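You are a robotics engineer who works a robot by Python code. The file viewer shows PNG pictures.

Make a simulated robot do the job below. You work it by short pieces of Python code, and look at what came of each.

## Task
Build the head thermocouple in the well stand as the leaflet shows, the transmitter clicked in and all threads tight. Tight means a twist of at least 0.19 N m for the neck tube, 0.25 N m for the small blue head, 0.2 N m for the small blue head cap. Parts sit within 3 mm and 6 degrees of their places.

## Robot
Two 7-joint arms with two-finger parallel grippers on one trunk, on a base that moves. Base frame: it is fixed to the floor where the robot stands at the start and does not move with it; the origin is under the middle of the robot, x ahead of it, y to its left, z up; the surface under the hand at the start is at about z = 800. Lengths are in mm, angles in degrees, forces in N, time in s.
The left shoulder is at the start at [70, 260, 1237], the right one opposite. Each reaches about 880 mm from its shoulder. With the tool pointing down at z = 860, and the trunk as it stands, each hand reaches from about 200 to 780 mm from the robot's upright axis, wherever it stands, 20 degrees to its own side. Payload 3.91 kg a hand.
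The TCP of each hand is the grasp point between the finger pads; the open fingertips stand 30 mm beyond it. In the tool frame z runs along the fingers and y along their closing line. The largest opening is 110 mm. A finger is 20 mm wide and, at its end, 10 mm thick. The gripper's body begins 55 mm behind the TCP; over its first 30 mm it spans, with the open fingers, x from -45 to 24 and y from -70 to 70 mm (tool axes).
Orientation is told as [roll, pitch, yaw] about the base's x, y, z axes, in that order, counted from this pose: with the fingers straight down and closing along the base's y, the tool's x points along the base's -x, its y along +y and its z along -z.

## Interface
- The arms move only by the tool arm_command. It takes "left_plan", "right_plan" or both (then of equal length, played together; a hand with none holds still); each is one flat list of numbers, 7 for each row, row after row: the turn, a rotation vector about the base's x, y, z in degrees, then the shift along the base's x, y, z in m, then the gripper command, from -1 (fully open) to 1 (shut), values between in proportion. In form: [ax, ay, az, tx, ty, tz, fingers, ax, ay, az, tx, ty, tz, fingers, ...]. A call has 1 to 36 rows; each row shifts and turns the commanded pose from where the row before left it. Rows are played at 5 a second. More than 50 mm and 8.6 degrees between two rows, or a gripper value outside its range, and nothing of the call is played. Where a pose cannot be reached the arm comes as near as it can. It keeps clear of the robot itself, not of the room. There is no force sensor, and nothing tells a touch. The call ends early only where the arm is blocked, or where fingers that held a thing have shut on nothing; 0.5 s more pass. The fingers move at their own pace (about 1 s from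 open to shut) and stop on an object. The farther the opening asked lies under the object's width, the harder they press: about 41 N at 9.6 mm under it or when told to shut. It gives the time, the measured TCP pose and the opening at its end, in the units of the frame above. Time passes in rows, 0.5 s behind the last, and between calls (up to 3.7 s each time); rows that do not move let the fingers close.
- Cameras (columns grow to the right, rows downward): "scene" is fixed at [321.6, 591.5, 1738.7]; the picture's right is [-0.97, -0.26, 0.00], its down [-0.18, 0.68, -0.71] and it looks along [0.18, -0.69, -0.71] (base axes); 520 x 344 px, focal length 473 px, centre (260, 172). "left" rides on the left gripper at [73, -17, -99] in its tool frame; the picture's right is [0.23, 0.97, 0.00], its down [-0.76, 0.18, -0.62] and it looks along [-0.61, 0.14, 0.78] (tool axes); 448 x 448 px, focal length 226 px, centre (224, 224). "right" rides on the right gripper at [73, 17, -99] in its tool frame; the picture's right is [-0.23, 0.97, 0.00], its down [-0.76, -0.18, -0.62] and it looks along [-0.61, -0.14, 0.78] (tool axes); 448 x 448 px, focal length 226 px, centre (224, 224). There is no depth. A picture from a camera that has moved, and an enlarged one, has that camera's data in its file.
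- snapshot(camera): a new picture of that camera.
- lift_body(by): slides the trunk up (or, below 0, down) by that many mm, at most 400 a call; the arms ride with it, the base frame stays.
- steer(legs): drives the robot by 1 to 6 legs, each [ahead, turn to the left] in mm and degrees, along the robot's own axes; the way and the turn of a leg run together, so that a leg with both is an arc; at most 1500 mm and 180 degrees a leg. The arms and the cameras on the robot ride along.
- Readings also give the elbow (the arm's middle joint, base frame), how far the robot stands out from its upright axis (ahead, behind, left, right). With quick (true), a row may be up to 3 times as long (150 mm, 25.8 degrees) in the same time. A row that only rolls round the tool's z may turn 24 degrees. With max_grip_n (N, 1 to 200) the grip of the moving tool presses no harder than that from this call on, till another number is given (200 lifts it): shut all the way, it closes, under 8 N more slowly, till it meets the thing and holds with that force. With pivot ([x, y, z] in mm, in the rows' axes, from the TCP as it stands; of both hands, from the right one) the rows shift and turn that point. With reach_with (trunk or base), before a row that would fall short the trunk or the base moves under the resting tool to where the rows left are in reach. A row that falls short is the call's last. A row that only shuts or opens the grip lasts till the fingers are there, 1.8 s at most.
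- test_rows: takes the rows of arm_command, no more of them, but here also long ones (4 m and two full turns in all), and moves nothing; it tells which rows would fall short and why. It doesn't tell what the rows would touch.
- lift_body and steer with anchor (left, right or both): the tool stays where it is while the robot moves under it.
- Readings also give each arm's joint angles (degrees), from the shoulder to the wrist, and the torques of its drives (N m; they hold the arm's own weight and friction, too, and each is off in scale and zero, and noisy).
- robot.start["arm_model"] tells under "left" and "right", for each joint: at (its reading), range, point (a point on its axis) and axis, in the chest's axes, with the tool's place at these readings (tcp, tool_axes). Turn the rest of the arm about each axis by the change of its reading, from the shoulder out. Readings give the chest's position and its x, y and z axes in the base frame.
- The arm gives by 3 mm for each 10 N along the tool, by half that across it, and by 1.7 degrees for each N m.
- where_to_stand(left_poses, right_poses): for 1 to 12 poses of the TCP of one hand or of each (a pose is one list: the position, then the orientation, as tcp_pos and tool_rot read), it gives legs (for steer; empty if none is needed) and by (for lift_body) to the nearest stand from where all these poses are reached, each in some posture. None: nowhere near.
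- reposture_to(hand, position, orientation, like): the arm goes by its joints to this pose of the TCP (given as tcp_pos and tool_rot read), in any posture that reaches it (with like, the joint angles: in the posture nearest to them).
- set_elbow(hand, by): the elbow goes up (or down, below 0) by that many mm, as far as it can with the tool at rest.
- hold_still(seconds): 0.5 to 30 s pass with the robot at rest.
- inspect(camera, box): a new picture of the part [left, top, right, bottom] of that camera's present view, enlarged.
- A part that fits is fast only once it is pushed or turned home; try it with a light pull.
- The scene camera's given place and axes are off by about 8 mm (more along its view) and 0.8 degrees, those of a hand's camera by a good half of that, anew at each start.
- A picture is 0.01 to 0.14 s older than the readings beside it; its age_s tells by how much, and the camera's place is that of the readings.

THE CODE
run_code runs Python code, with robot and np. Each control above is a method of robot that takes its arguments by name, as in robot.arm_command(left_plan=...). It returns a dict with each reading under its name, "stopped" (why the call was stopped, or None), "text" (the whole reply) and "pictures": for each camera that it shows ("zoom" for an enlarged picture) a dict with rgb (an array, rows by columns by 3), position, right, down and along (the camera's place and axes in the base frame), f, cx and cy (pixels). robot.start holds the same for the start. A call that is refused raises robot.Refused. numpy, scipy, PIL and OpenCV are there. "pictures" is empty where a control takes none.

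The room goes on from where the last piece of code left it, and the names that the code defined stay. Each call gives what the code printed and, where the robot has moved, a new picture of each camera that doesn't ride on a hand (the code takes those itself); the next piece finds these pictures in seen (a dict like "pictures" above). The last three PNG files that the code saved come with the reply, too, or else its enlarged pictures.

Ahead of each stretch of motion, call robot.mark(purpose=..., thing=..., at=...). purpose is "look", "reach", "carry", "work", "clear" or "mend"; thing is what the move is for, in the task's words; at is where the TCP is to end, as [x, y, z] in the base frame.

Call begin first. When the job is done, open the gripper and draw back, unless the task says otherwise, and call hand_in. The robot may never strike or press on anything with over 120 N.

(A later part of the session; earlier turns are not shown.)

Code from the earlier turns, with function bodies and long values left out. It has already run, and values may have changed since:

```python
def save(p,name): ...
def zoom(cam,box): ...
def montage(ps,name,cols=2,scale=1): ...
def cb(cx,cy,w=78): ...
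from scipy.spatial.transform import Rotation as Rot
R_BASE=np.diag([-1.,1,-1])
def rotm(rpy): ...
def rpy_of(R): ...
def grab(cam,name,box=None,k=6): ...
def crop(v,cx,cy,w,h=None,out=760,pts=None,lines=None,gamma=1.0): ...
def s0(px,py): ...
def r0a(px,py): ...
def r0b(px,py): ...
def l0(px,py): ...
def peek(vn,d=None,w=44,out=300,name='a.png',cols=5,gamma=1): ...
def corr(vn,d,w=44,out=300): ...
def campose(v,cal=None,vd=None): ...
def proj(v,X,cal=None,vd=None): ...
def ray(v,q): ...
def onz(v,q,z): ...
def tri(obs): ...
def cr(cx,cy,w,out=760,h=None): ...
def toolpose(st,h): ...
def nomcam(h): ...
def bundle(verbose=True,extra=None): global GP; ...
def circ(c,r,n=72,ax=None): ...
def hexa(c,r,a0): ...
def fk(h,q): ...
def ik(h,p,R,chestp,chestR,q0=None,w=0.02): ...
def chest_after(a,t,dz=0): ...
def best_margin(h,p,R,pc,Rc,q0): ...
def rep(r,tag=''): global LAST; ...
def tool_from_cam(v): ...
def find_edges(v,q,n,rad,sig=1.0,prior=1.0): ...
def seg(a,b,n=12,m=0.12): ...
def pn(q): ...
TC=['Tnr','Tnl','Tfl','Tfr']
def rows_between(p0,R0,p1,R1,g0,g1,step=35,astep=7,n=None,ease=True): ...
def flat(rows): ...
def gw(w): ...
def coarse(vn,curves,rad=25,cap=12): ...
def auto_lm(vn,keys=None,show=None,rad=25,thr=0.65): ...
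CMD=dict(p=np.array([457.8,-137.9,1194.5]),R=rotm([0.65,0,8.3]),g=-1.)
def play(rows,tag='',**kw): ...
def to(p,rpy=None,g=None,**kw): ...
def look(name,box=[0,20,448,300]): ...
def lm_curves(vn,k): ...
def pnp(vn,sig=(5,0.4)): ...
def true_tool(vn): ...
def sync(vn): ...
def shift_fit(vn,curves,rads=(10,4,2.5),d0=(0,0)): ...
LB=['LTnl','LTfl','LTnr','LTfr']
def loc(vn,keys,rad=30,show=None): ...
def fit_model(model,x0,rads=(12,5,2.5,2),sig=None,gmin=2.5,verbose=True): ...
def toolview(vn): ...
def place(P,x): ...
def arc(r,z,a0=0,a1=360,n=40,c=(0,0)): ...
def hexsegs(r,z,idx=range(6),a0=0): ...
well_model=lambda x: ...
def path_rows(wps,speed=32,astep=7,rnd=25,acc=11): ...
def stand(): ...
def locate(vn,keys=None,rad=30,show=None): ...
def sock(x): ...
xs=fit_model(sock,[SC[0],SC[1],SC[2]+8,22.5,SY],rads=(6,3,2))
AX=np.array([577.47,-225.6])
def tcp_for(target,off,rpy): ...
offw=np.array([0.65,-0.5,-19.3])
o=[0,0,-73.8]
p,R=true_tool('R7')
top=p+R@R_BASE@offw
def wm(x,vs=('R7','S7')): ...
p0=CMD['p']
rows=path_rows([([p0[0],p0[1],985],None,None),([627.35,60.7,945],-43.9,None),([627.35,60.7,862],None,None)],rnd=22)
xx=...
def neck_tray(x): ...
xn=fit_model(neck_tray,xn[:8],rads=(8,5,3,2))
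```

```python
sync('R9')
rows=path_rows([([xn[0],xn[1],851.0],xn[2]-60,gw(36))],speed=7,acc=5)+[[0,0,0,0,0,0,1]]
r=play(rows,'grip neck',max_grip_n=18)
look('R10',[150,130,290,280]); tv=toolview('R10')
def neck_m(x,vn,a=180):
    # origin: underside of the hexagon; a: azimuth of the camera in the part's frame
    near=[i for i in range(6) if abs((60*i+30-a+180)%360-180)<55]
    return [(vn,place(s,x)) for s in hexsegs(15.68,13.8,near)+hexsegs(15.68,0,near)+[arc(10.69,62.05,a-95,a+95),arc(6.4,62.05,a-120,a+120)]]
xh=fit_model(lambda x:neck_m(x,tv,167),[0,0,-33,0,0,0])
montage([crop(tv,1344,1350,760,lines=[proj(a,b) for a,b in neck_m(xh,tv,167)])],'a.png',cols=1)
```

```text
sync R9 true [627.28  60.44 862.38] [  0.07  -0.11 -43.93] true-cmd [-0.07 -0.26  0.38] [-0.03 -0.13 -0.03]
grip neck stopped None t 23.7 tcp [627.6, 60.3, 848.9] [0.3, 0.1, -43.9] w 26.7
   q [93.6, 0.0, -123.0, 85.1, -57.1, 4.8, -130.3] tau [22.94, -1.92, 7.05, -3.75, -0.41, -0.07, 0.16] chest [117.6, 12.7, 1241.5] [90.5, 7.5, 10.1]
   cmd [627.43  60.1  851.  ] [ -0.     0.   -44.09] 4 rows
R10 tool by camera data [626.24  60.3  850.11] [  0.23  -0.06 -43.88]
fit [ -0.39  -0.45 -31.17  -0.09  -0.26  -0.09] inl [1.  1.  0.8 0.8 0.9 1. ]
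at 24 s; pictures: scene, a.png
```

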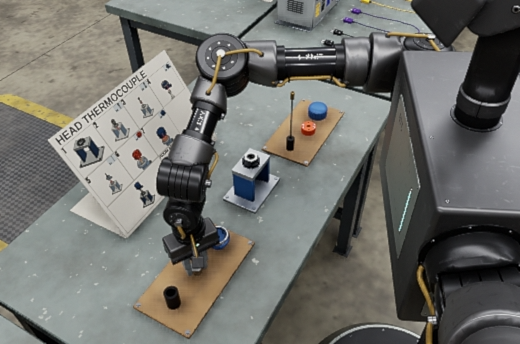

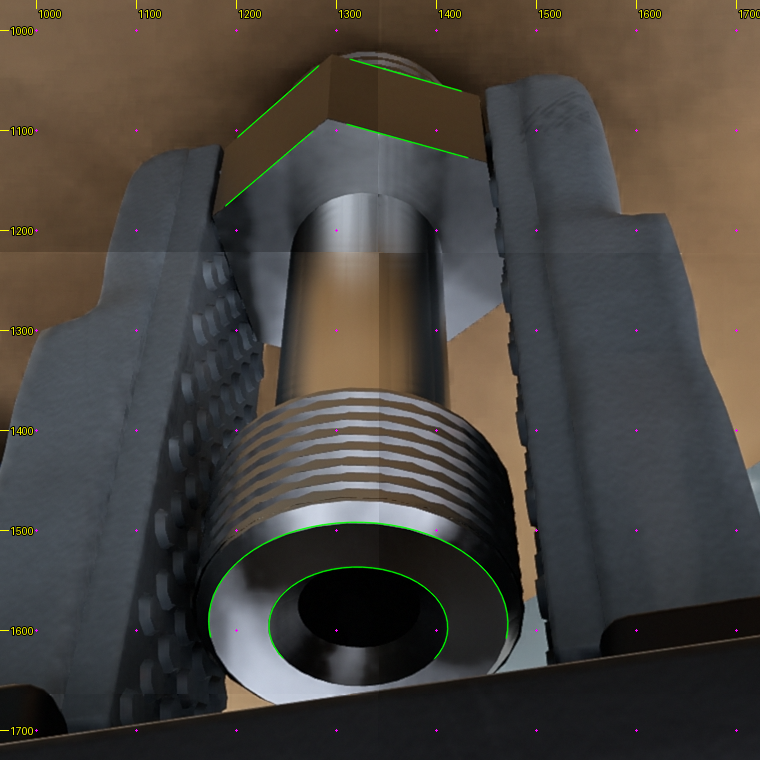

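```python
xs2=fit_model(sock,[xs[0],xs[1],913.3,18.7,xs[4]],rads=(6,3,2))
montage([crop('R5',1350,800,360,lines=[proj(a,b) for a,b in sock(xs2) if a=='R5'],gamma=0.7),crop('R1',1480,1500,200),crop('S0',865,1160,170),crop('S0',1010,545,150)],'a.png')
```

```text
fit [ 577.47 -225.63  912.07   17.93  -13.79] inl [1.  0.9 1.  1.  1.  1.  1.  1.  0.8 0.2 1.  1.  1.  1.  1.  1. ]
at 24 s; pictures: a.png
```

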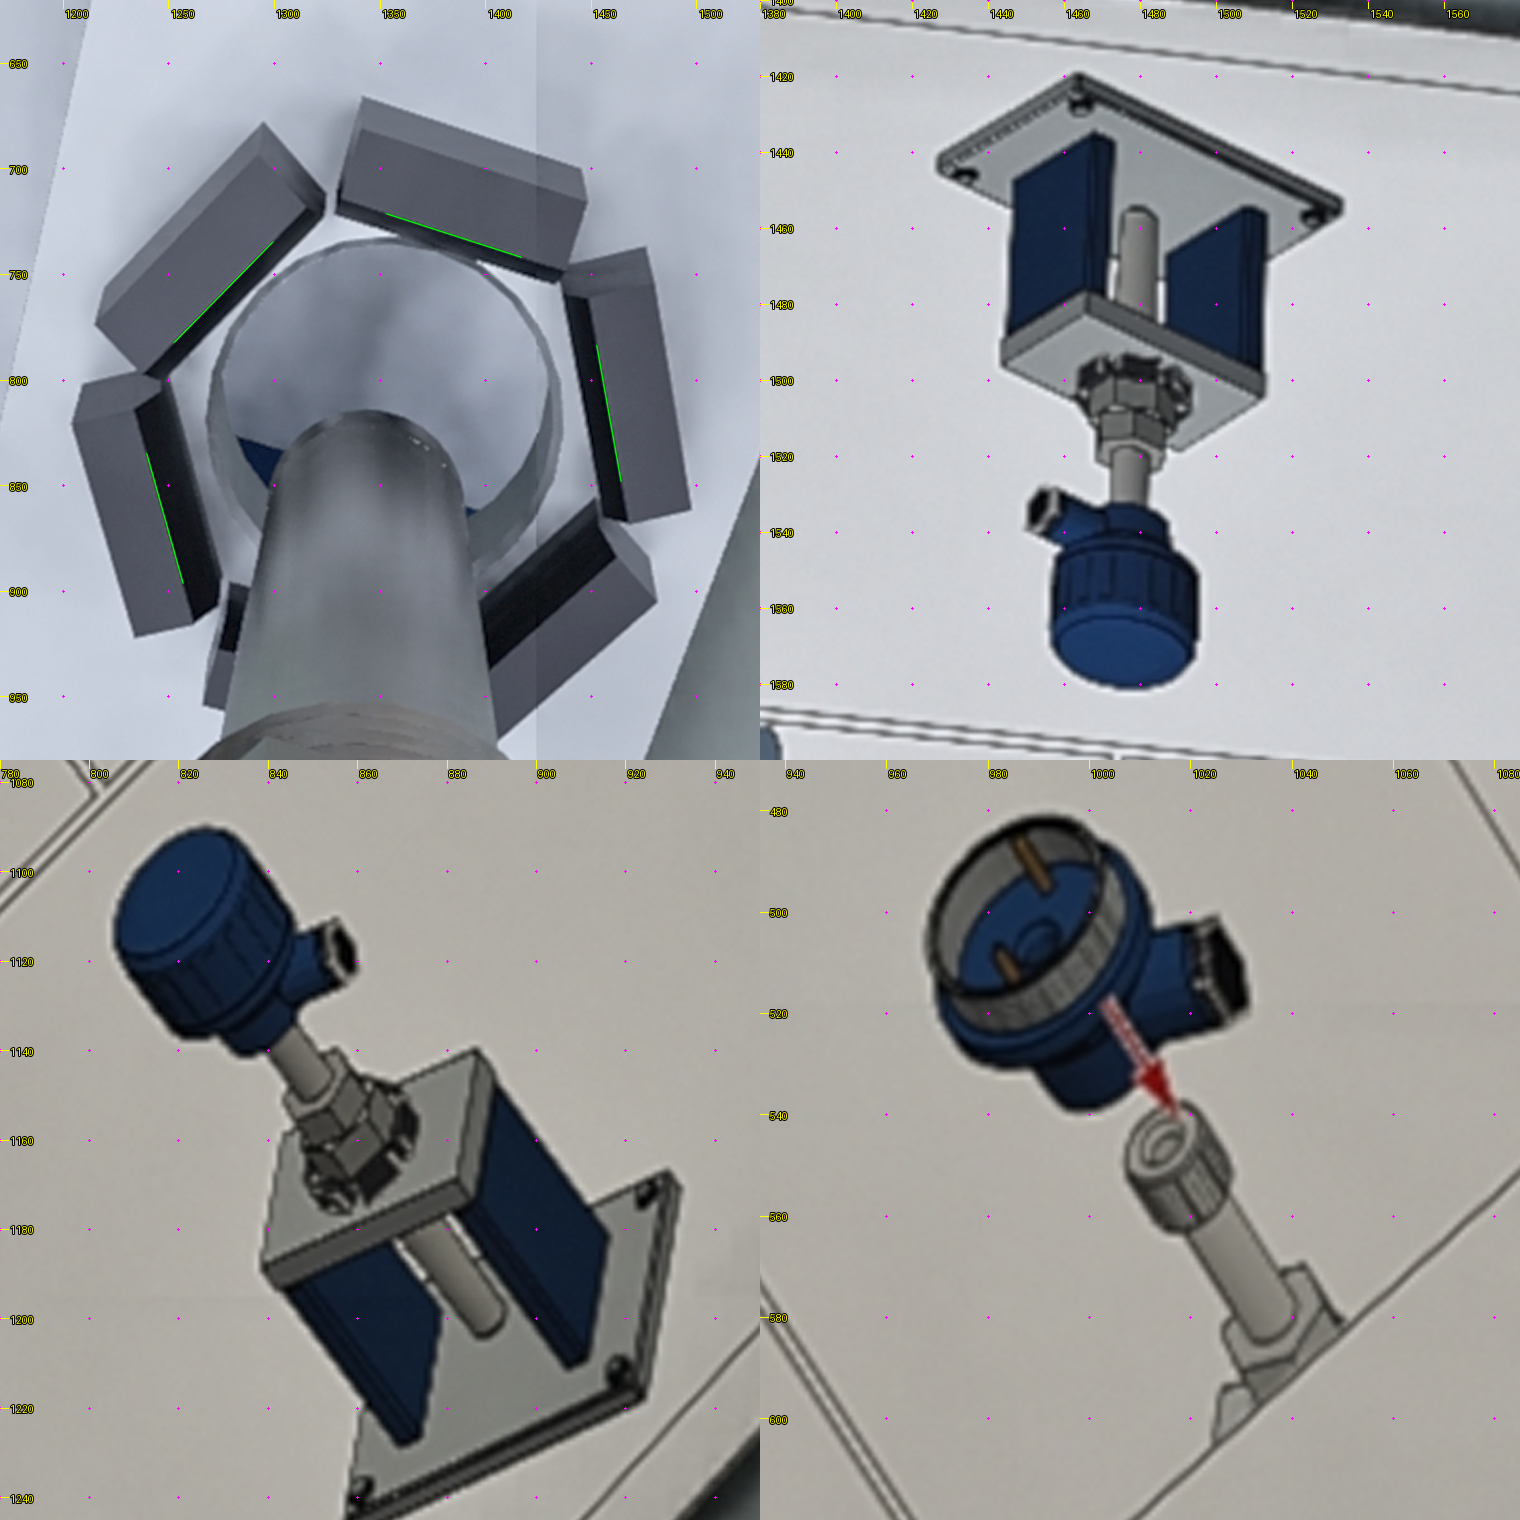

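```python
robot.mark(purpose='carry',thing='neck tube',at=[577.5,-225.6,960])
offn=xh[:3].copy(); AXW=np.array([577.35,-225.63]); ZW=924.0
p0=CMD['p']; o=[0,0,-18]
tg=tcp_for([*AXW,ZW+12+7],offn,o)
rows=path_rows([([p0[0],p0[1],915],None,None),([605,-80,992],-30,None),([tg[0],tg[1],995],o,None),(tg,None,None)],rnd=20)
print(len(rows),robot.test_rows(right_plan=flat(rows+[[0,0,0,0,0,-0.014,1]]+[[0,0,-24,0,0,0,1]]*14))['text'])
r=play(rows,'neck over well')
look('R11',[40,20,400,290]); locate('R11'); grab('scene','S11',[205,100,290,190])
p,R=true_tool('R11'); c=p+R@R_BASE@offn; print('neck origin by hand',c)
tv=toolview('R11'); xh=fit_model(lambda x:neck_m(x,tv,167),xh)
ls=lambda vn:[proj(vn,circ([*AXW,ZW],11.3))]+[proj(a,b) for a,b in neck_m(np.r_[c,0,0,rpy_of(R)[2]],vn,167 if vn[0]=='R' else 125)]
montage([crop('R11',1344,1150,600,lines=ls('R11')),crop('S11',1505,880,240,lines=ls('S11'))],'a.png')
```

```text
15 every row is in reach
neck over well stopped None t 27.8 tcp [578.6, -225.0, 973.3] [0.1, -0.1, -18.2] w 26.7
   q [115.1, 45.6, -126.7, 128.8, -65.0, 1.2, -163.6] tau [16.47, -6.06, 7.59, -3.35, -0.2, -0.17, 0.17] chest [116.2, 11.9, 1241.0] [90.5, 7.5, 10.1]
   cmd [ 577.86 -225.32  974.17] [ -0.   0. -18.] 15 rows
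R11 tool by camera data [ 579.86 -225.8   973.92] [  0.12  -0.12 -18.27]
R11 pnp n 6 rms 0.26 max 0.4 d [-2.07 -1.82 -0.94 -0.06 -0.01 -0.01]
R11 ['Tnr', 'Tnl', 'Tfl', 'LTfr', 'RTfl', 'RTnl'] TRUE [ 577.15 -226.6   973.59] [  0.1   -0.18 -18.27] true-camdata [-2.71 -0.8  -0.32] [-0.03 -0.06 -0.  ]
neck origin by hand [ 576.75 -226.88  942.42]
fit [ -0.43  -0.4  -31.17  -0.12  -0.17   0.1 ] inl [1.  1.  0.8 1.  0.9 0.8]
at 28 s; pictures: scene, a.png
```

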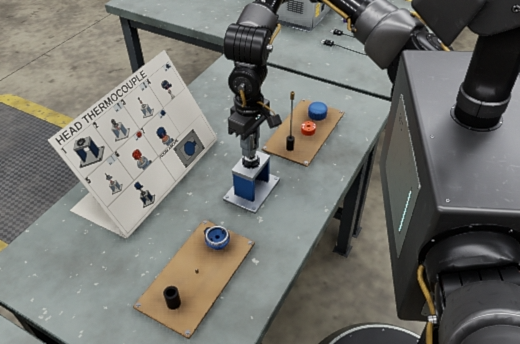

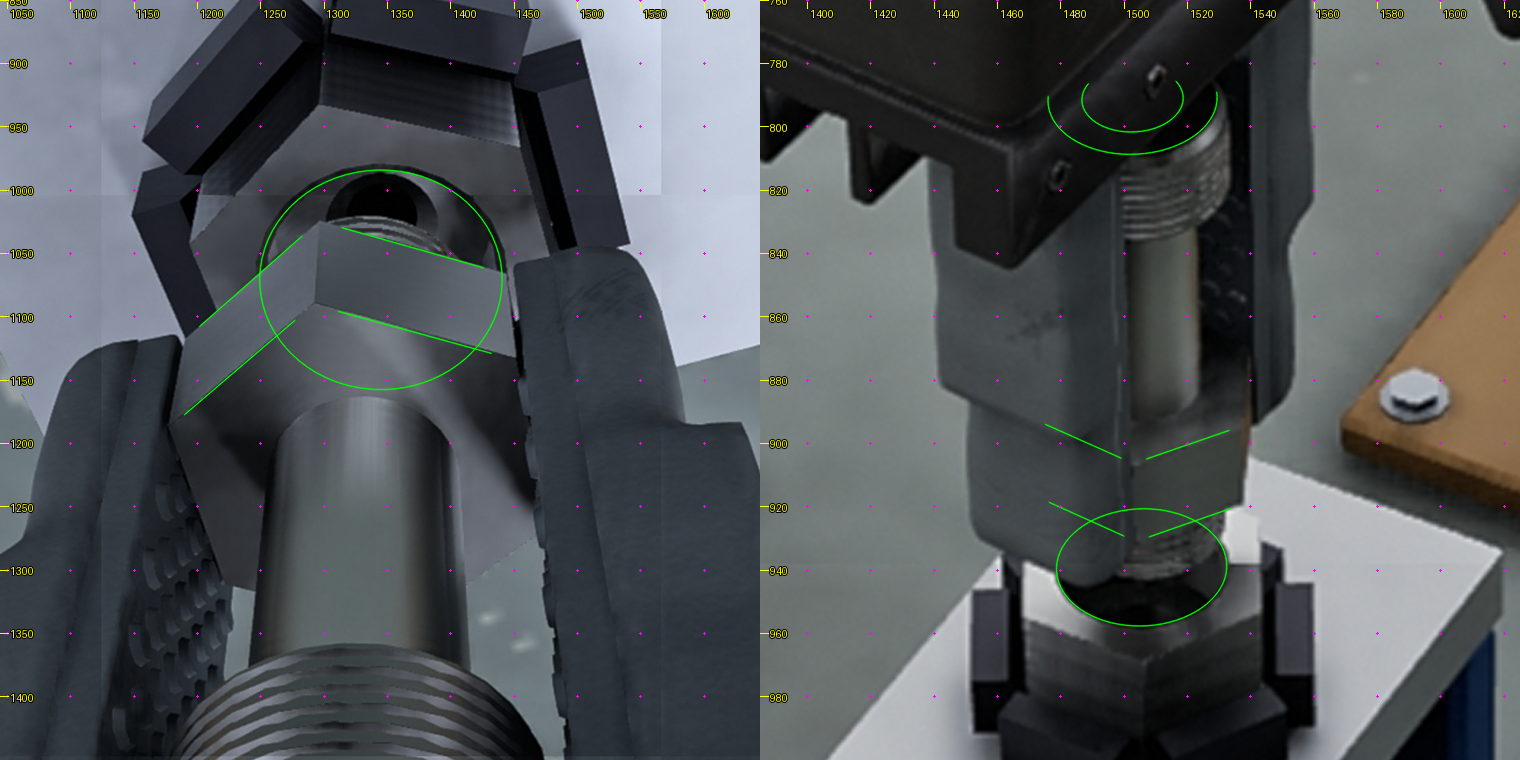

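```python
sync('R11')
r=play(path_rows([(tcp_for([*AXW,ZW+14],offn,o),o,None),(tcp_for([*AXW,ZW+7.5],offn,o),o,None)],speed=3.5,acc=3,rnd=1),'neck in')
def check(name,off,box=[40,20,400,290]):
    look(name,box); locate(name); p,R=true_tool(name); c=p+R@R_BASE@off; print('   part origin',c,'true-cmd',p-CMD['p'],np.degrees(Rot.from_matrix(R@CMD['R'].T).as_rotvec())); return c
c=check('R12',offn)
tv=toolview('R12'); xh=fit_model(lambda x:neck_m(x,tv,167),xh)
montage([crop('R12',1344,1150,600,out=600)],'a.png',cols=1)
```

```text
sync R11 true [ 577.15 -226.6   973.59] [  0.1   -0.18 -18.27] true-cmd [-0.71 -1.27 -0.58] [ 0.04 -0.2  -0.27]
neck in stopped None t 29.2 tcp [579.7, -225.5, 960.4] [-0.1, 0.3, -17.7] w 26.7
   q [113.1, 45.2, -126.9, 127.6, -64.3, 0.2, -164.9] tau [18.43, -5.59, 8.08, -3.46, 0.09, -0.2, 0.11] chest [116.7, 11.9, 1241.0] [90.5, 7.5, 10.0]
   cmd [ 577.86 -225.32  962.67] [ -0.  -0. -18.] 5 rows
R12 tool by camera data [ 579.9  -224.76  962.85] [ -0.09   0.3  -17.77]
R12 pnp n 6 rms 0.21 max 0.4 d [-1.   -1.81  0.33  0.03 -0.01 -0.01]
R12 ['Tnr', 'Tnl', 'Tfl', 'LTfr', 'RTfl', 'RTnl'] TRUE [ 578.28 -224.99  961.43] [ -0.09   0.33 -17.77] true-camdata [-1.62 -0.23 -1.42] [-0.    0.04  0.  ]
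   part origin [ 577.59 -225.29  930.26] true-cmd [ 0.42  0.34 -1.24] [0.02 0.35 0.23]
fit [ -0.37  -0.43 -31.29  -0.13  -0.18   0.11] inl [0.9 0.9 1.  1.  0.9 0.8]
at 29 s; pictures: scene, a.png
```

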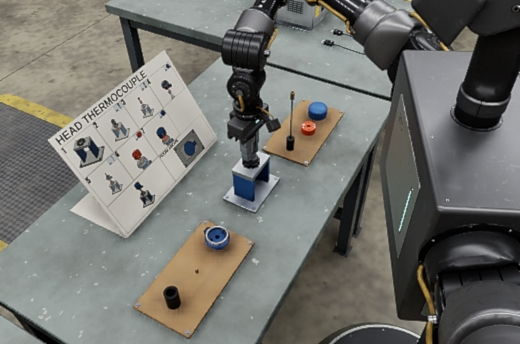

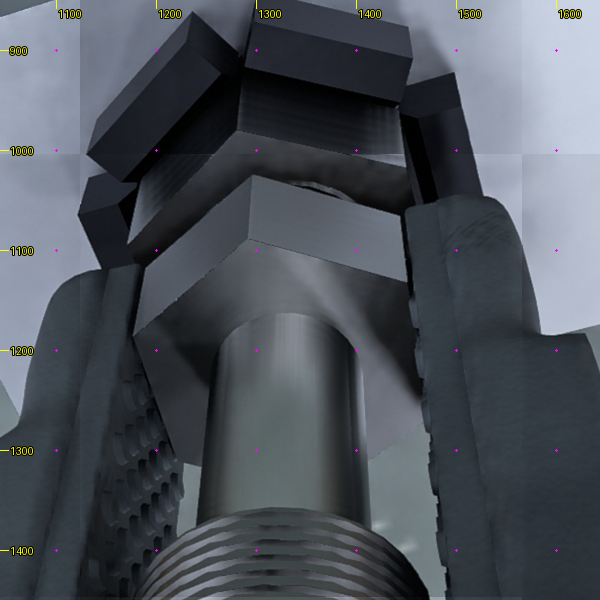

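```python
sync('R12')
r=play(path_rows([(tcp_for([*AXW,ZW+1.8],offn,o),o,None)],speed=2,acc=2,rnd=0),'neck down')
c=check('R13',offn)
tv=toolview('R13'); xh=fit_model(lambda x:neck_m(x,tv,167),xh)
montage([crop('R13',1344,1150,600,out=600)],'a.png',cols=1)
```

```text
sync R12 true [ 578.28 -224.99  961.43] [ -0.09   0.33 -17.77] true-cmd [ 0.42  0.34 -1.24] [0.02 0.35 0.23]
neck down stopped None t 29.9 tcp [579.5, -225.5, 960.3] [0.0, 0.2, -17.6] w 26.7
   q [113.0, 45.2, -126.9, 127.6, -64.3, -0.1, -165.0] tau [13.73, -5.9, 6.95, -3.57, 0.36, -0.19, 0.04] chest [114.3, 11.8, 1241.6] [90.5, 7.5, 10.0]
   cmd [ 577.86 -225.32  956.97] [  0.   0. -18.] 3 rows
R13 tool by camera data [ 580.65 -225.78  961.2 ] [ -0.     0.08 -17.73]
R13 pnp n 6 rms 0.2 max 0.4 d [-0.81 -2.03 -1.65  0.    0.06  0.04]
R13 ['Tnr', 'Tnl', 'Tfl', 'LTfr', 'RTfl', 'RTnl'] TRUE [ 578.05 -225.03  961.23] [  0.07   0.06 -17.72] true-camdata [-2.59  0.75  0.03] [ 0.07 -0.02  0.01]
   part origin [ 577.53 -225.29  930.06] true-cmd [0.19 0.29 4.26] [0.09 0.04 0.28]
fit [ -0.37  -0.44 -31.27  -0.14  -0.19   0.12] inl [1.  0.9 1.  1.  0.9 0.7]
at 30 s; pictures: scene, a.png
```

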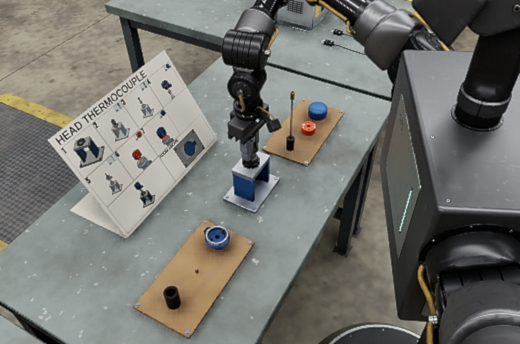

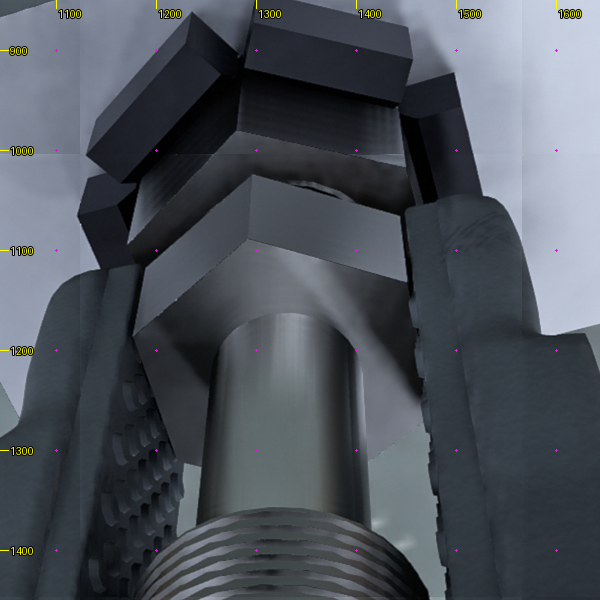

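```python
def turn_rows(total,off,dz=0,step=22,g=1,first=None):
    n=max(1,int(np.ceil(abs(total)/step+(1 if abs(total)>step else 0)))); w=np.ones(n)
    if n>2: w[0]=w[-1]=0.5
    w=w/w.sum(); rows=[]; e=CMD['R']@R_BASE@off
    for a in w:
        e2=Rot.from_euler('z',total*a,degrees=True).apply(e); d=e-e2; e=e2
        rows.append([0,0,total*a,d[0]/1000,d[1]/1000,dz*a/1000,g])
    return rows
robot.mark(purpose='work',thing='neck tube',at=[577.9,-225.3,956])
try: r=play(turn_rows(-120,offn),'turn')
except robot.Refused as e: print('refused',e)
else:
    c=check('R14',offn); tv=toolview('R14'); xh=fit_model(lambda x:neck_m(x,tv,167),xh)
    montage([crop('R14',1344,1150,600,out=600)],'a.png',cols=1)
```

```text
turn stopped None t 31.8 tcp [579.0, -225.5, 960.3] [-0.2, -0.1, -137.6] w 26.7
   q [110.5, 46.6, -122.8, 127.8, -67.4, -0.4, -45.0] tau [15.67, -4.91, 7.56, -4.29, 0.2, -0.94, 0.15] chest [114.5, 11.3, 1241.4] [90.4, 7.5, 10.1]
   cmd [ 577.36 -226.22  956.97] [   0.    0. -138.] 7 rows
R14 tool by camera data [ 576.83 -226.71  960.61] [  -0.17   -0.12 -137.72]
R14 pnp n 5 rms 0.14 max 0.3 d [-0.32 -1.12 -0.58 -0.1  -0.03 -0.05]
R14 ['Tnl', 'Tfl', 'Tfr', 'LTnr', 'RTfl'] TRUE [ 577.58 -225.85  960.5 ] [  -0.24   -0.21 -137.7 ] true-camdata [ 0.75  0.86 -0.11] [-0.07 -0.08  0.02]
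   part origin [ 577.39 -225.24  929.32] true-cmd [0.22 0.37 3.52] [0.04 0.32 0.3 ]
fit [ -0.4   -0.43 -31.19  -0.13  -0.24  -0.01] inl [1. 1. 1. 1. 1. 1.]
at 32 s; pictures: scene, a.png
```

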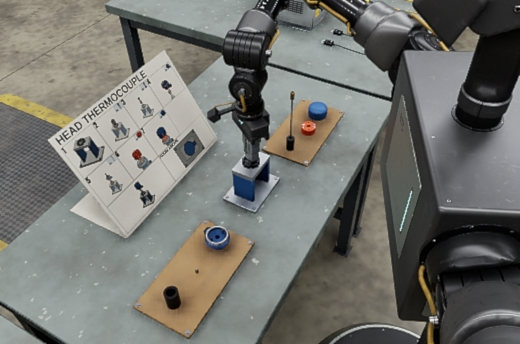

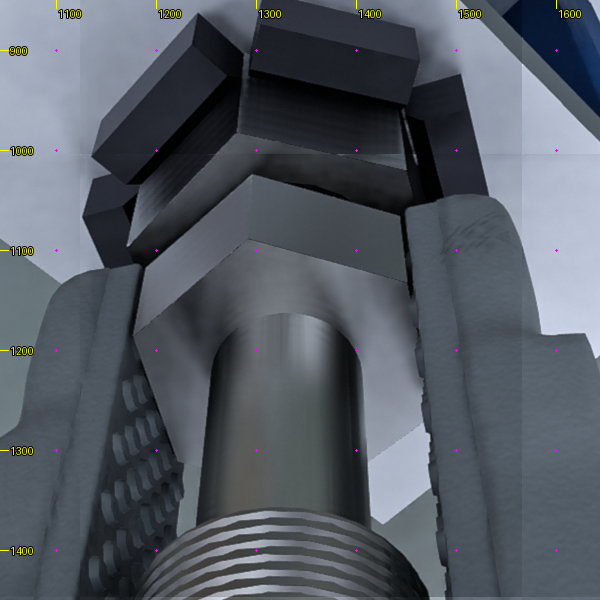

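```python
r=play(turn_rows(-206,offn,dz=0),'turn',max_grip_n=12)
c=check('R15',offn); tv=toolview('R15'); xh2=fit_model(lambda x:neck_m(x,tv,167),xh)
montage([crop('R15',1344,1150,600,out=600)],'a.png',cols=1)
```

```text
turn stopped None t 34.4 tcp [579.7, -225.3, 959.2] [-0.1, -0.3, 16.3] w 26.8
   q [106.3, 48.0, -116.1, 127.8, -72.2, -1.3, 161.1] tau [15.09, -4.73, 6.93, -2.56, -0.05, 0.47, 0.19] chest [117.0, 12.1, 1239.8] [90.5, 7.5, 10.0]
   cmd [ 577.6  -225.09  956.97] [ 0.  0. 16.] 11 rows
R15 tool by camera data [ 579.86 -223.76  960.31] [-0.12 -0.37 16.11]
R15 pnp n 6 rms 0.36 max 0.6 d [-2.82 -2.35 -0.84 -0.03  0.55 -0.35]
R15 ['Tnr', 'Tnl', 'Tfr', 'LTfr', 'LTnr', 'RTfl'] TRUE [ 577.65 -225.53  959.52] [ 0.08 -0.44 16.72] true-camdata [-2.21 -1.77 -0.79] [ 0.2  -0.07  0.61]
   part origin [ 577.62 -225.97  928.34] true-cmd [ 0.04 -0.44  2.55] [ 0.2  -0.4   0.72]
fit [ -0.41  -0.38 -31.18  -0.05  -0.1    0.1 ] inl [1.  1.  1.  1.  0.7 0.8]
at 34 s; pictures: scene, a.png
```

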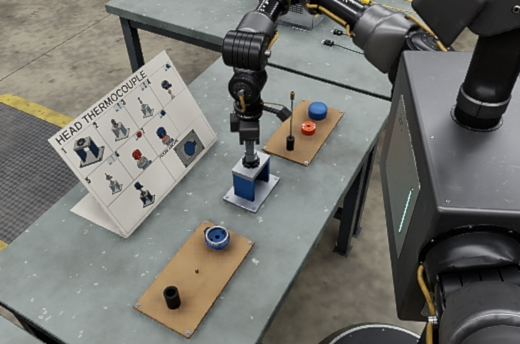

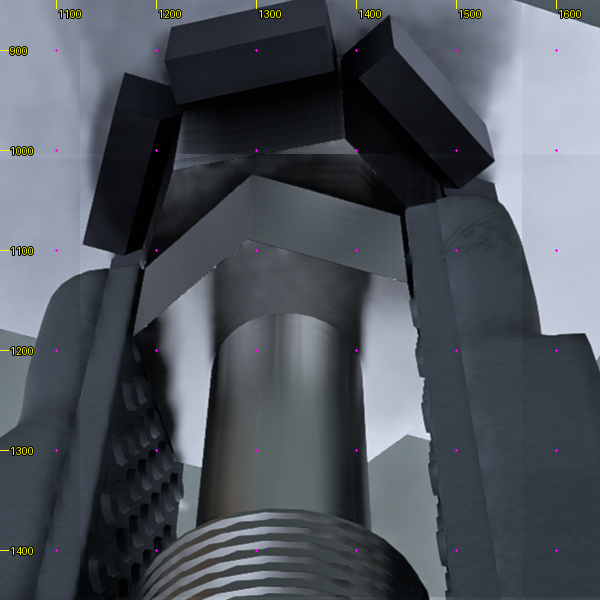

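```python
rows=[[0,0,0,0,0,0.0022,1],[0,0,0,0,0,0,gw(41)]]+turn_rows(300.4,np.array([-0.2,-0.43,0]),dz=2.5,g=gw(41),step=23.5)
r=play(rows,'wind back')
c=check('R16',offn); tv=toolview('R16'); xh2=fit_model(lambda x:neck_m(x,tv,167),xh+[0,0,-2.2,0,0,0],rads=(16,10,5,2.5,2))
montage([crop('R16',1344,1300,760,out=600,lines=[proj(a,b) for a,b in neck_m(xh2,tv,167)])],'a.png',cols=1)
```

```text
wind back stopped None t 38.3 tcp [578.3, -225.6, 963.4] [0.3, 0.0, -43.7] w 40.9
   q [112.4, 46.1, -124.9, 128.3, -65.7, -0.3, -138.7] tau [16.53, -5.82, 7.42, -4.1, -0.26, -0.05, 0.13] chest [117.1, 11.9, 1239.7] [90.5, 7.5, 10.1]
   cmd [ 577.97 -225.39  961.67] [  0.    0.  -43.6] 16 rows
R16 tool by camera data [ 578.35 -224.05  962.74] [  0.33   0.05 -43.75]
R16 pnp n 5 rms 0.23 max 0.4 d [-1.08  0.22 -0.21  0.02  0.07 -0.05]
R16 ['Tnr', 'Tnl', 'Tfl', 'LTfr', 'RTnl'] TRUE [ 577.58 -224.56  963.01] [  0.36   0.07 -43.66] true-camdata [-0.77 -0.51  0.27] [0.03 0.01 0.08]
   part origin [ 577.1  -224.45  931.84] true-cmd [-0.39  0.82  1.34] [ 0.3  -0.2  -0.06]
fit [  0.88  -1.26 -34.56  -0.37  -0.2   -0.18] inl [0.9 1.  1.  1.  1.  1. ]
at 38 s; pictures: scene, a.png
```

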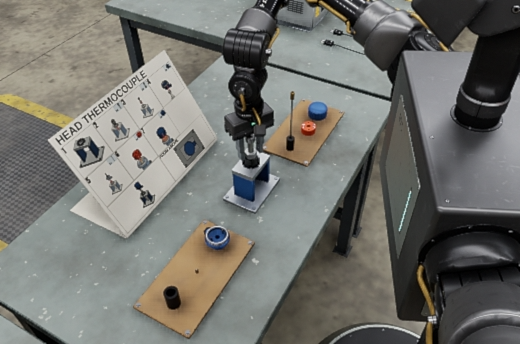

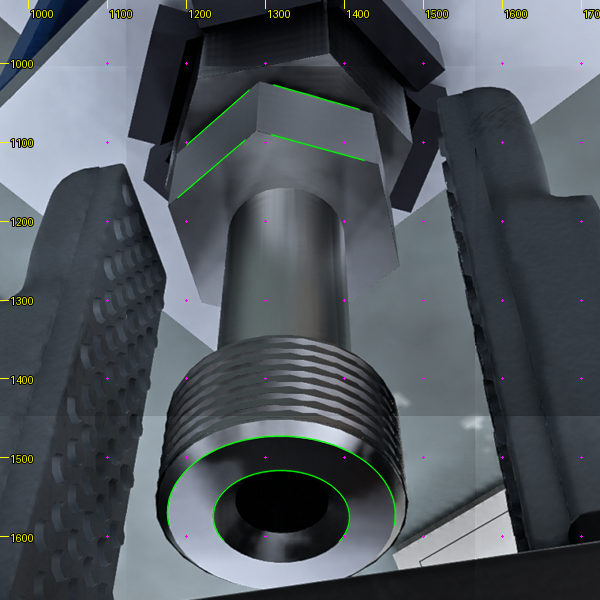

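```python
def shift_hand(d,g):
    e=CMD['R']@R_BASE@np.array(d,float)/1000; return [0,0,0,*e,g]
offn=np.array([0,-0.43,-34.56])
r=play([shift_hand([0.8,-0.8,0],gw(33)),[0,0,0,0,0,0,1]]+turn_rows(-110,offn,dz=-1.4),'turn')
if r['right_grip_width']<27.3 and abs(r['right_joint torques'][6]-0.13)<0.25:
    r=play(turn_rows(-100,offn,dz=-0.55),'turn')
    if r['right_grip_width']<27.3 and abs(r['right_joint torques'][6]-0.13)<0.25:
        r=play(turn_rows(-95,offn,dz=-0.55),'turn')
c=check('R17',offn); tv=toolview('R17'); xh2=fit_model(lambda x:neck_m(x,tv,167),[*offn,0,0,0],rads=(16,10,5,2.5,2))
montage([crop('R17',1344,1300,760,out=600,lines=[proj(a,b) for a,b in neck_m(xh2,tv,167)])],'a.png',cols=1)
```

```text
turn stopped None t 41.5 tcp [577.5, -224.8, 961.7] [-0.4, -0.5, -153.7] w 26.8
   q [110.4, 47.0, -122.2, 127.7, -67.9, 0.4, -29.4] tau [17.32, -4.17, 7.46, -4.95, -0.77, -1.18, 0.14] chest [116.3, 12.8, 1241.2] [90.4, 7.5, 10.1]
   cmd [ 577.89 -227.21  960.27] [   0.     0.  -153.6] 8 rows
turn stopped None t 43.0 tcp [578.4, -224.5, 961.7] [0.2, -0.5, 106.5] w 26.8
   q [107.9, 48.1, -118.1, 127.7, -70.4, -0.1, 70.4] tau [15.72, -3.22, 5.34, -4.0, -1.75, -0.52, 0.15] chest [116.4, 13.3, 1241.5] [90.5, 7.5, 10.1]
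   cmd [ 577.29 -226.95  959.72] [ -0.    0.  106.4] 6 rows
turn stopped None t 44.7 tcp [579.9, -225.4, 961.0] [0.2, -0.1, 11.4] w 26.8
   q [105.5, 48.6, -114.5, 127.8, -73.3, -1.0, 165.7] tau [13.87, -3.84, 5.8, -3.16, -0.51, 0.46, 0.21] chest [116.6, 13.0, 1241.4] [90.5, 7.5, 10.1]
   cmd [ 577.62 -226.41  959.17] [ 0.   0.  11.4] 6 rows
R17 tool by camera data [ 580.17 -223.93  961.8 ] [ 0.13 -0.26 11.29]
R17 pnp n 6 rms 0.25 max 0.5 d [-1.81 -2.65 -0.91 -0.11  0.09 -0.04]
R17 ['Tnr', 'Tnl', 'Tfr', 'LTfr', 'LTnr', 'RTfl'] TRUE [ 577.67 -225.47  960.99] [ 0.15 -0.38 11.37] true-camdata [-2.5  -1.55 -0.81] [ 0.02 -0.12  0.09]
   part origin [ 577.96 -225.76  926.43] true-cmd [0.05 0.93 1.81] [ 0.22 -0.34 -0.03]
fit [ -0.4   -0.35 -34.14  -0.05  -0.37  -0.04] inl [1.  0.8 1.  1.  0.8 0.5]
at 45 s; pictures: scene, a.png
```

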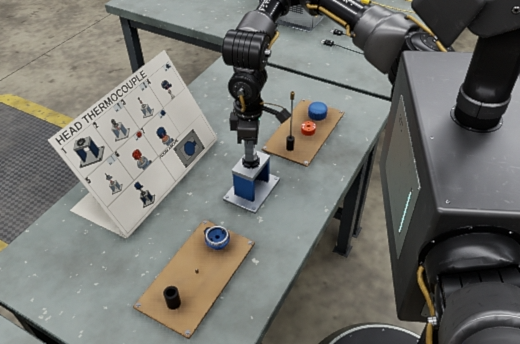

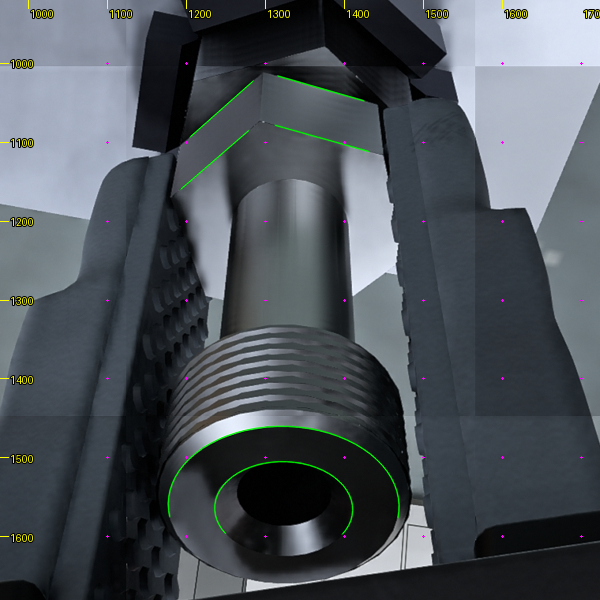

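```python
offn=np.array([-0.3,-0.4,-34.2])
def wind_back(deg,off,wopen,dz_unload,dz=0,centre=None):
    rows=[[0,0,0,0,0,dz_unload/1000,1],[0,0,0,0,0,0,gw(wopen)]] if dz_unload else [[0,0,0,0,0,0,gw(wopen)]]
    t=turn_rows(deg,off,dz=dz,g=gw(wopen),step=23.5)
    if centre is not None:
        d=(np.array(centre)-(CMD['p']+CMD['R']@R_BASE@off)[:2])/1000/len(t)
        for w in t: w[3]+=d[0]; w[4]+=d[1]
    return rows+t
def free(r,w): return r['right_grip_width']<w and abs(r['right_joint torques'][6]-0.15)<0.2 and not r['stopped']
r=play(wind_back(300,offn,41,0,dz=0.8,centre=[577.5,-225.8])+[[0,0,0,0,0,0,1]]+turn_rows(-102,offn,dz=-1.2),'back+turn')
for k in range(2):
    if not free(r,27.3): break
    r=play(turn_rows(-99,offn,dz=-0.5),'turn')
c=check('R18',offn); tv=toolview('R18'); xh2=fit_model(lambda x:neck_m(x,tv,167),[*offn,0,0,0],rads=(16,10,5,2.5,2)); print('z',true_tool('R18')[0][2]+xh2[2])
montage([crop('R18',1344,1300,760,out=500,lines=[proj(a,b) for a,b in neck_m(xh2,tv,167)])],'a.png',cols=1)
```

```text
back+turn stopped None t 51.6 tcp [578.9, -224.5, 959.1] [-0.3, -0.4, -150.7] w 26.8
   q [109.4, 47.1, -121.0, 127.4, -68.7, 0.0, -32.4] tau [17.21, -5.02, 8.22, -4.76, -0.23, -1.27, 0.29] chest [115.7, 11.6, 1242.4] [90.4, 7.5, 10.1]
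   cmd [ 578.18 -226.52  958.77] [   0.     0.  -150.6] 22 rows
turn stopped None t 53.1 tcp [580.0, -223.8, 958.9] [0.4, -0.3, 110.3] w 26.8
   q [107.5, 47.7, -118.0, 127.5, -70.8, -0.3, 66.8] tau [16.11, -5.2, 7.13, -4.08, -0.5, -0.6, 0.17] chest [116.1, 11.7, 1241.9] [90.5, 7.5, 10.1]
   cmd [ 577.77 -225.88  958.27] [ -0.   -0.  110.4] 6 rows
turn stopped None t 54.7 tcp [580.1, -225.1, 959.5] [0.2, 0.0, 11.6] w 26.8
   q [105.3, 48.6, -114.8, 127.5, -72.9, -1.0, 165.2] tau [15.66, -3.15, 6.7, -3.09, -0.63, -0.26, 0.1] chest [115.8, 11.6, 1241.5] [90.5, 7.5, 10.1]
   cmd [ 578.46 -225.57  957.77] [ 0.   0.  11.4] 6 rows
R18 tool by camera data [ 579.21 -223.91  958.35] [ 0.3  -0.03 11.45]
R18 pnp n 5 rms 0.27 max 0.5 d [-2.42 -0.57 -1.72 -0.02  0.26 -0.34]
R18 ['Tnl', 'Tfr', 'LTfr', 'LTnr', 'RTfl'] TRUE [ 577.69 -225.74  959.35] [ 0.29 -0.04 11.88] true-camdata [-1.53 -1.84  1.  ] [-0.01 -0.02  0.43]
   part origin [ 577.46 -226.02  925.15] true-cmd [-0.77 -0.18  1.58] [0.29 0.02 0.48]
fit [  0.48  -0.41 -34.32  -0.04  -0.19   0.35] inl [0.9 0.9 1.  1.  0.8 0.6]
z 925.0278154781936
at 55 s; pictures: scene, a.png
```

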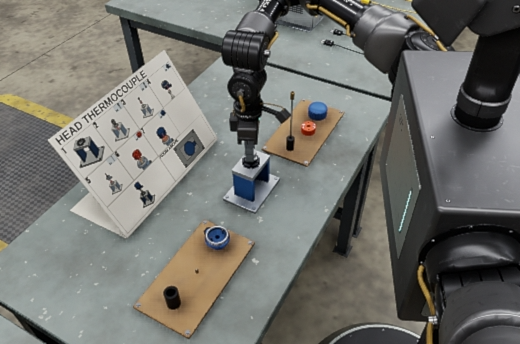

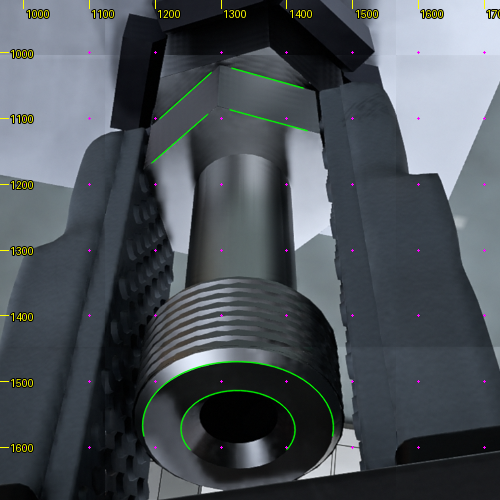

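```python
offn=np.array([0,-0.4,-34.3])
r=play(wind_back(300,offn,41,0,dz=0.8,centre=[577.5,-225.7])+[[0,0,0,0,0,0,1]]+turn_rows(-138,offn,dz=-1.2),'back+turn')
def brief(r): print('   yaw',r['right_tool_rot'][2],'cmd',round(rpy_of(CMD['R'])[2],1),'w',r['right_grip_width'],'tau7',r['right_joint torques'][6],'q7',r['right_joint angles'][6],'z',r['right_tcp_pos'][2],r['stopped'])
import io,contextlib
def qplay(*a,**k):
    with contextlib.redirect_stdout(io.StringIO()): r=play(*a,**k)
    brief(r); return r
for k in range(7):
    if not free(r,27.2): break
    r=qplay(turn_rows(-15,offn,dz=-0.08),'turn')
c=check('R19',offn); tv=toolview('R19'); xh2=fit_model(lambda x:neck_m(x,tv,167),[*offn,0,0,3],rads=(24,16,10,5,2.5,2)); print('z',true_tool('R19')[0][2]+xh2[2])
grab('scene','S19',[205,100,290,190])
montage([crop('R19',1344,1300,760,out=600,lines=[proj(a,b) for a,b in neck_m(xh2,tv,167)]),crop('S19',1505,900,240,out=600,gamma=0.8)],'a.png',cols=2)
```

```text
back+turn stopped None t 62.1 tcp [578.6, -225.7, 959.4] [-0.1, -0.4, 173.8] w 26.8
   q [108.9, 47.2, -120.2, 127.6, -69.2, -0.4, 3.4] tau [17.31, -4.44, 7.32, -4.6, -0.38, -0.78, 0.37] chest [115.7, 10.9, 1241.5] [90.5, 7.5, 10.0]
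   cmd [ 578.2  -226.07  957.37] [  0.    0.  173.4] 24 rows
R19 tool by camera data [ 578.71 -225.05  960.18] [ -0.15  -0.26 173.66]
R19 pnp n 7 rms 0.63 max 1.5 d [ 0.47 -2.08 -0.13 -0.46  0.17  0.07]
R19 ['Tnr', 'Tfl', 'Tfr', 'LTfr', 'LTnr', 'RTfl', 'RTnl'] TRUE [ 579.33 -226.13  959.58] [ -0.09  -0.75 173.71] true-camdata [ 0.62 -1.09 -0.6 ] [ 0.06 -0.49  0.05]
   part origin [ 578.93 -225.64  925.29] true-cmd [ 1.13 -0.07  2.21] [0.17 0.74 0.31]
fit [  1.56  -0.38 -35.04   0.    -0.09   0.77] inl [0.9 0.9 1.  1.  0.9 0.7]
z 924.5456807292023
at 62 s; pictures: scene, a.png
```

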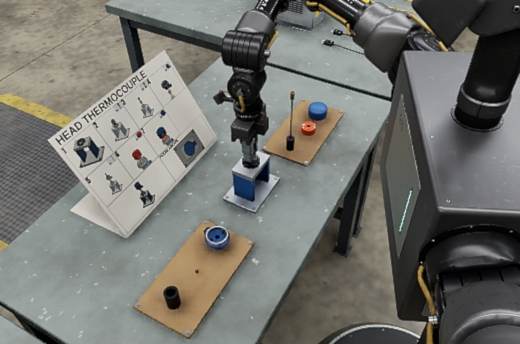

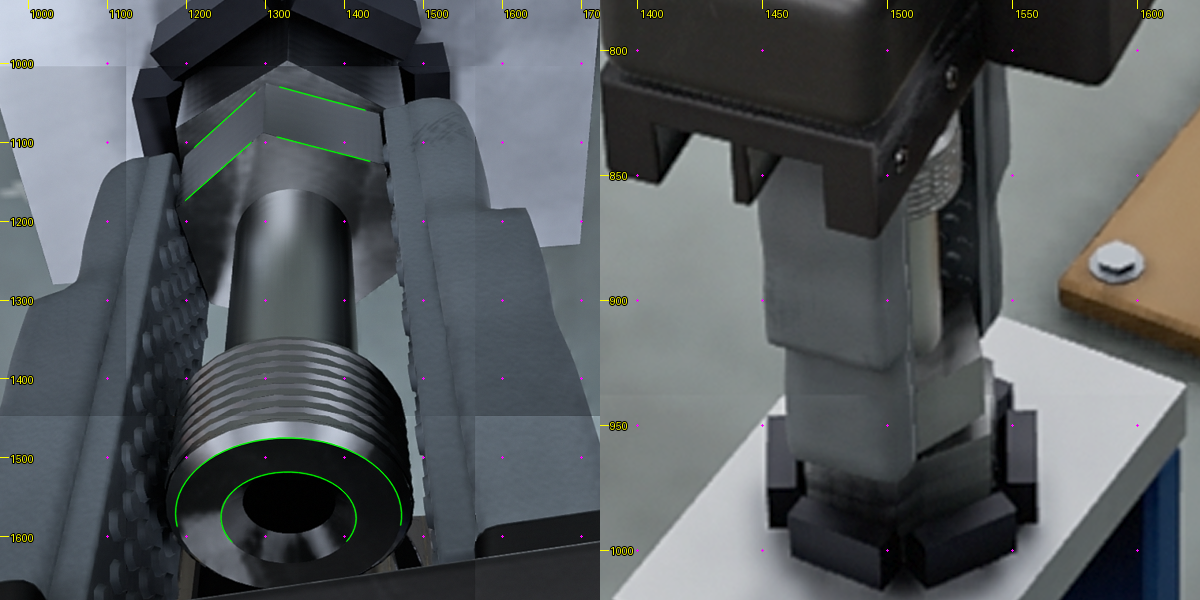

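```python
offn=np.array([1.4,-0.4,-35])
for k in range(6):
    r=qplay(turn_rows(-7,offn,dz=0),'tighten',max_grip_n=18)
    if r['right_grip_width']>27.2 or r['right_joint torques'][6]>0.55 or r['stopped']: break
look('R20',[170,140,280,280]); tv=toolview('R20'); xh2=fit_model(lambda x:neck_m(x,tv,167),[*offn,0,0,3],rads=(24,16,10,5,2.5,2))
montage([crop('R20',1344,1300,760,out=600,lines=[proj(a,b) for a,b in neck_m(xh2,tv,167)])],'a.png',cols=1)
```

```text
yaw 167.2 cmd 166.4 w 26.8 tau7 0.48 q7 9.8 z 959.3 None
   yaw 159.9 cmd 159.4 w 26.8 tau7 0.34 q7 16.9 z 959.2 None
   yaw 153.1 cmd 152.4 w 27.9 tau7 0.5 q7 23.5 z 958.2 None
R20 tool by camera data [ 578.96 -226.68  960.77] [  0.06  -0.54 153.01]
fit [  2.72  -0.39 -34.92  -0.1    0.27   6.09] inl [0.9 0.9 0.8 0.9 0.9 0.8]
at 64 s; pictures: scene, a.png
```

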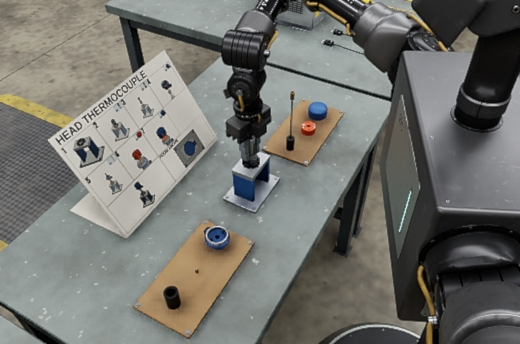

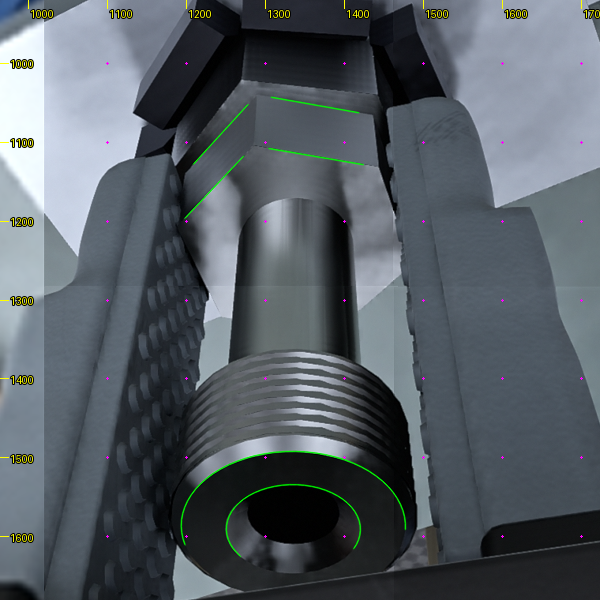

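```python
r=qplay([[0,0,-1,0,0,0,1],[0,0,0,0,0,0,1]],'tighten',max_grip_n=28)
look('R21',[170,140,280,280]); tv=toolview('R21'); xh2=fit_model(lambda x:neck_m(x,tv,167),xh2,rads=(16,10,5,2.5,2))
print('neck yaw',rpy_of(tool_from_cam('R21')[1])[2]+xh2[5])
# head on the tray
def head_tray(x):
    out=[]
    for vn,a in(('S1',115),('R1',210)):
        X=np.r_[x[0],x[1],0,0,0,0]
        out+=[(vn,place(s,X)) for s in [arc(x[2],x[3]),arc(x[4],x[5]),arc(x[6],x[7],a-80,a+80),arc(x[6],x[8],a-70,a+70),arc(x[9],x[3],a+100,a+260)]]
    return out
xhd=fit_model(head_tray,[604.5,-21,23.5,851,5.8,838,29.5,840,835,25.5],rads=(12,8,5,3,2))
montage([crop('R1',1665,1025,240,lines=[proj(a,b) for a,b in head_tray(xhd) if a=='R1']),crop('S1',1300,1425,200,lines=[proj(a,b) for a,b in head_tray(xhd) if a[0]=='S'])],'b.png')
ims=[]
for vn in('R11','R14','R15','R19'):
    q=proj(vn,[604.5,-21,830]); ims.append(crop(vn,*q.round(),420,out=500,gamma=0.8))
montage(ims,'a.png',cols=2)
```

```text
yaw 152.6 cmd 151.4 w 27.9 tau7 0.72 q7 24.8 z 958.1 None
R21 tool by camera data [ 579.83 -225.5   960.27] [  0.08   0.   152.48]
fit [  2.72  -0.4  -34.75  -0.17  -0.36   6.44] inl [1.  0.9 0.8 0.8 0.8 0.6]
neck yaw 158.91884496915557
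fit [604.09 -20.53  24.18 851.34   5.98 837.82  27.93 836.47 836.52  24.27] inl [0.7 0.4 0.7 0.8 0.7 0.3 0.2 0.4 0.4 0.1]
at 65 s; pictures: scene, b.png, a.png
```

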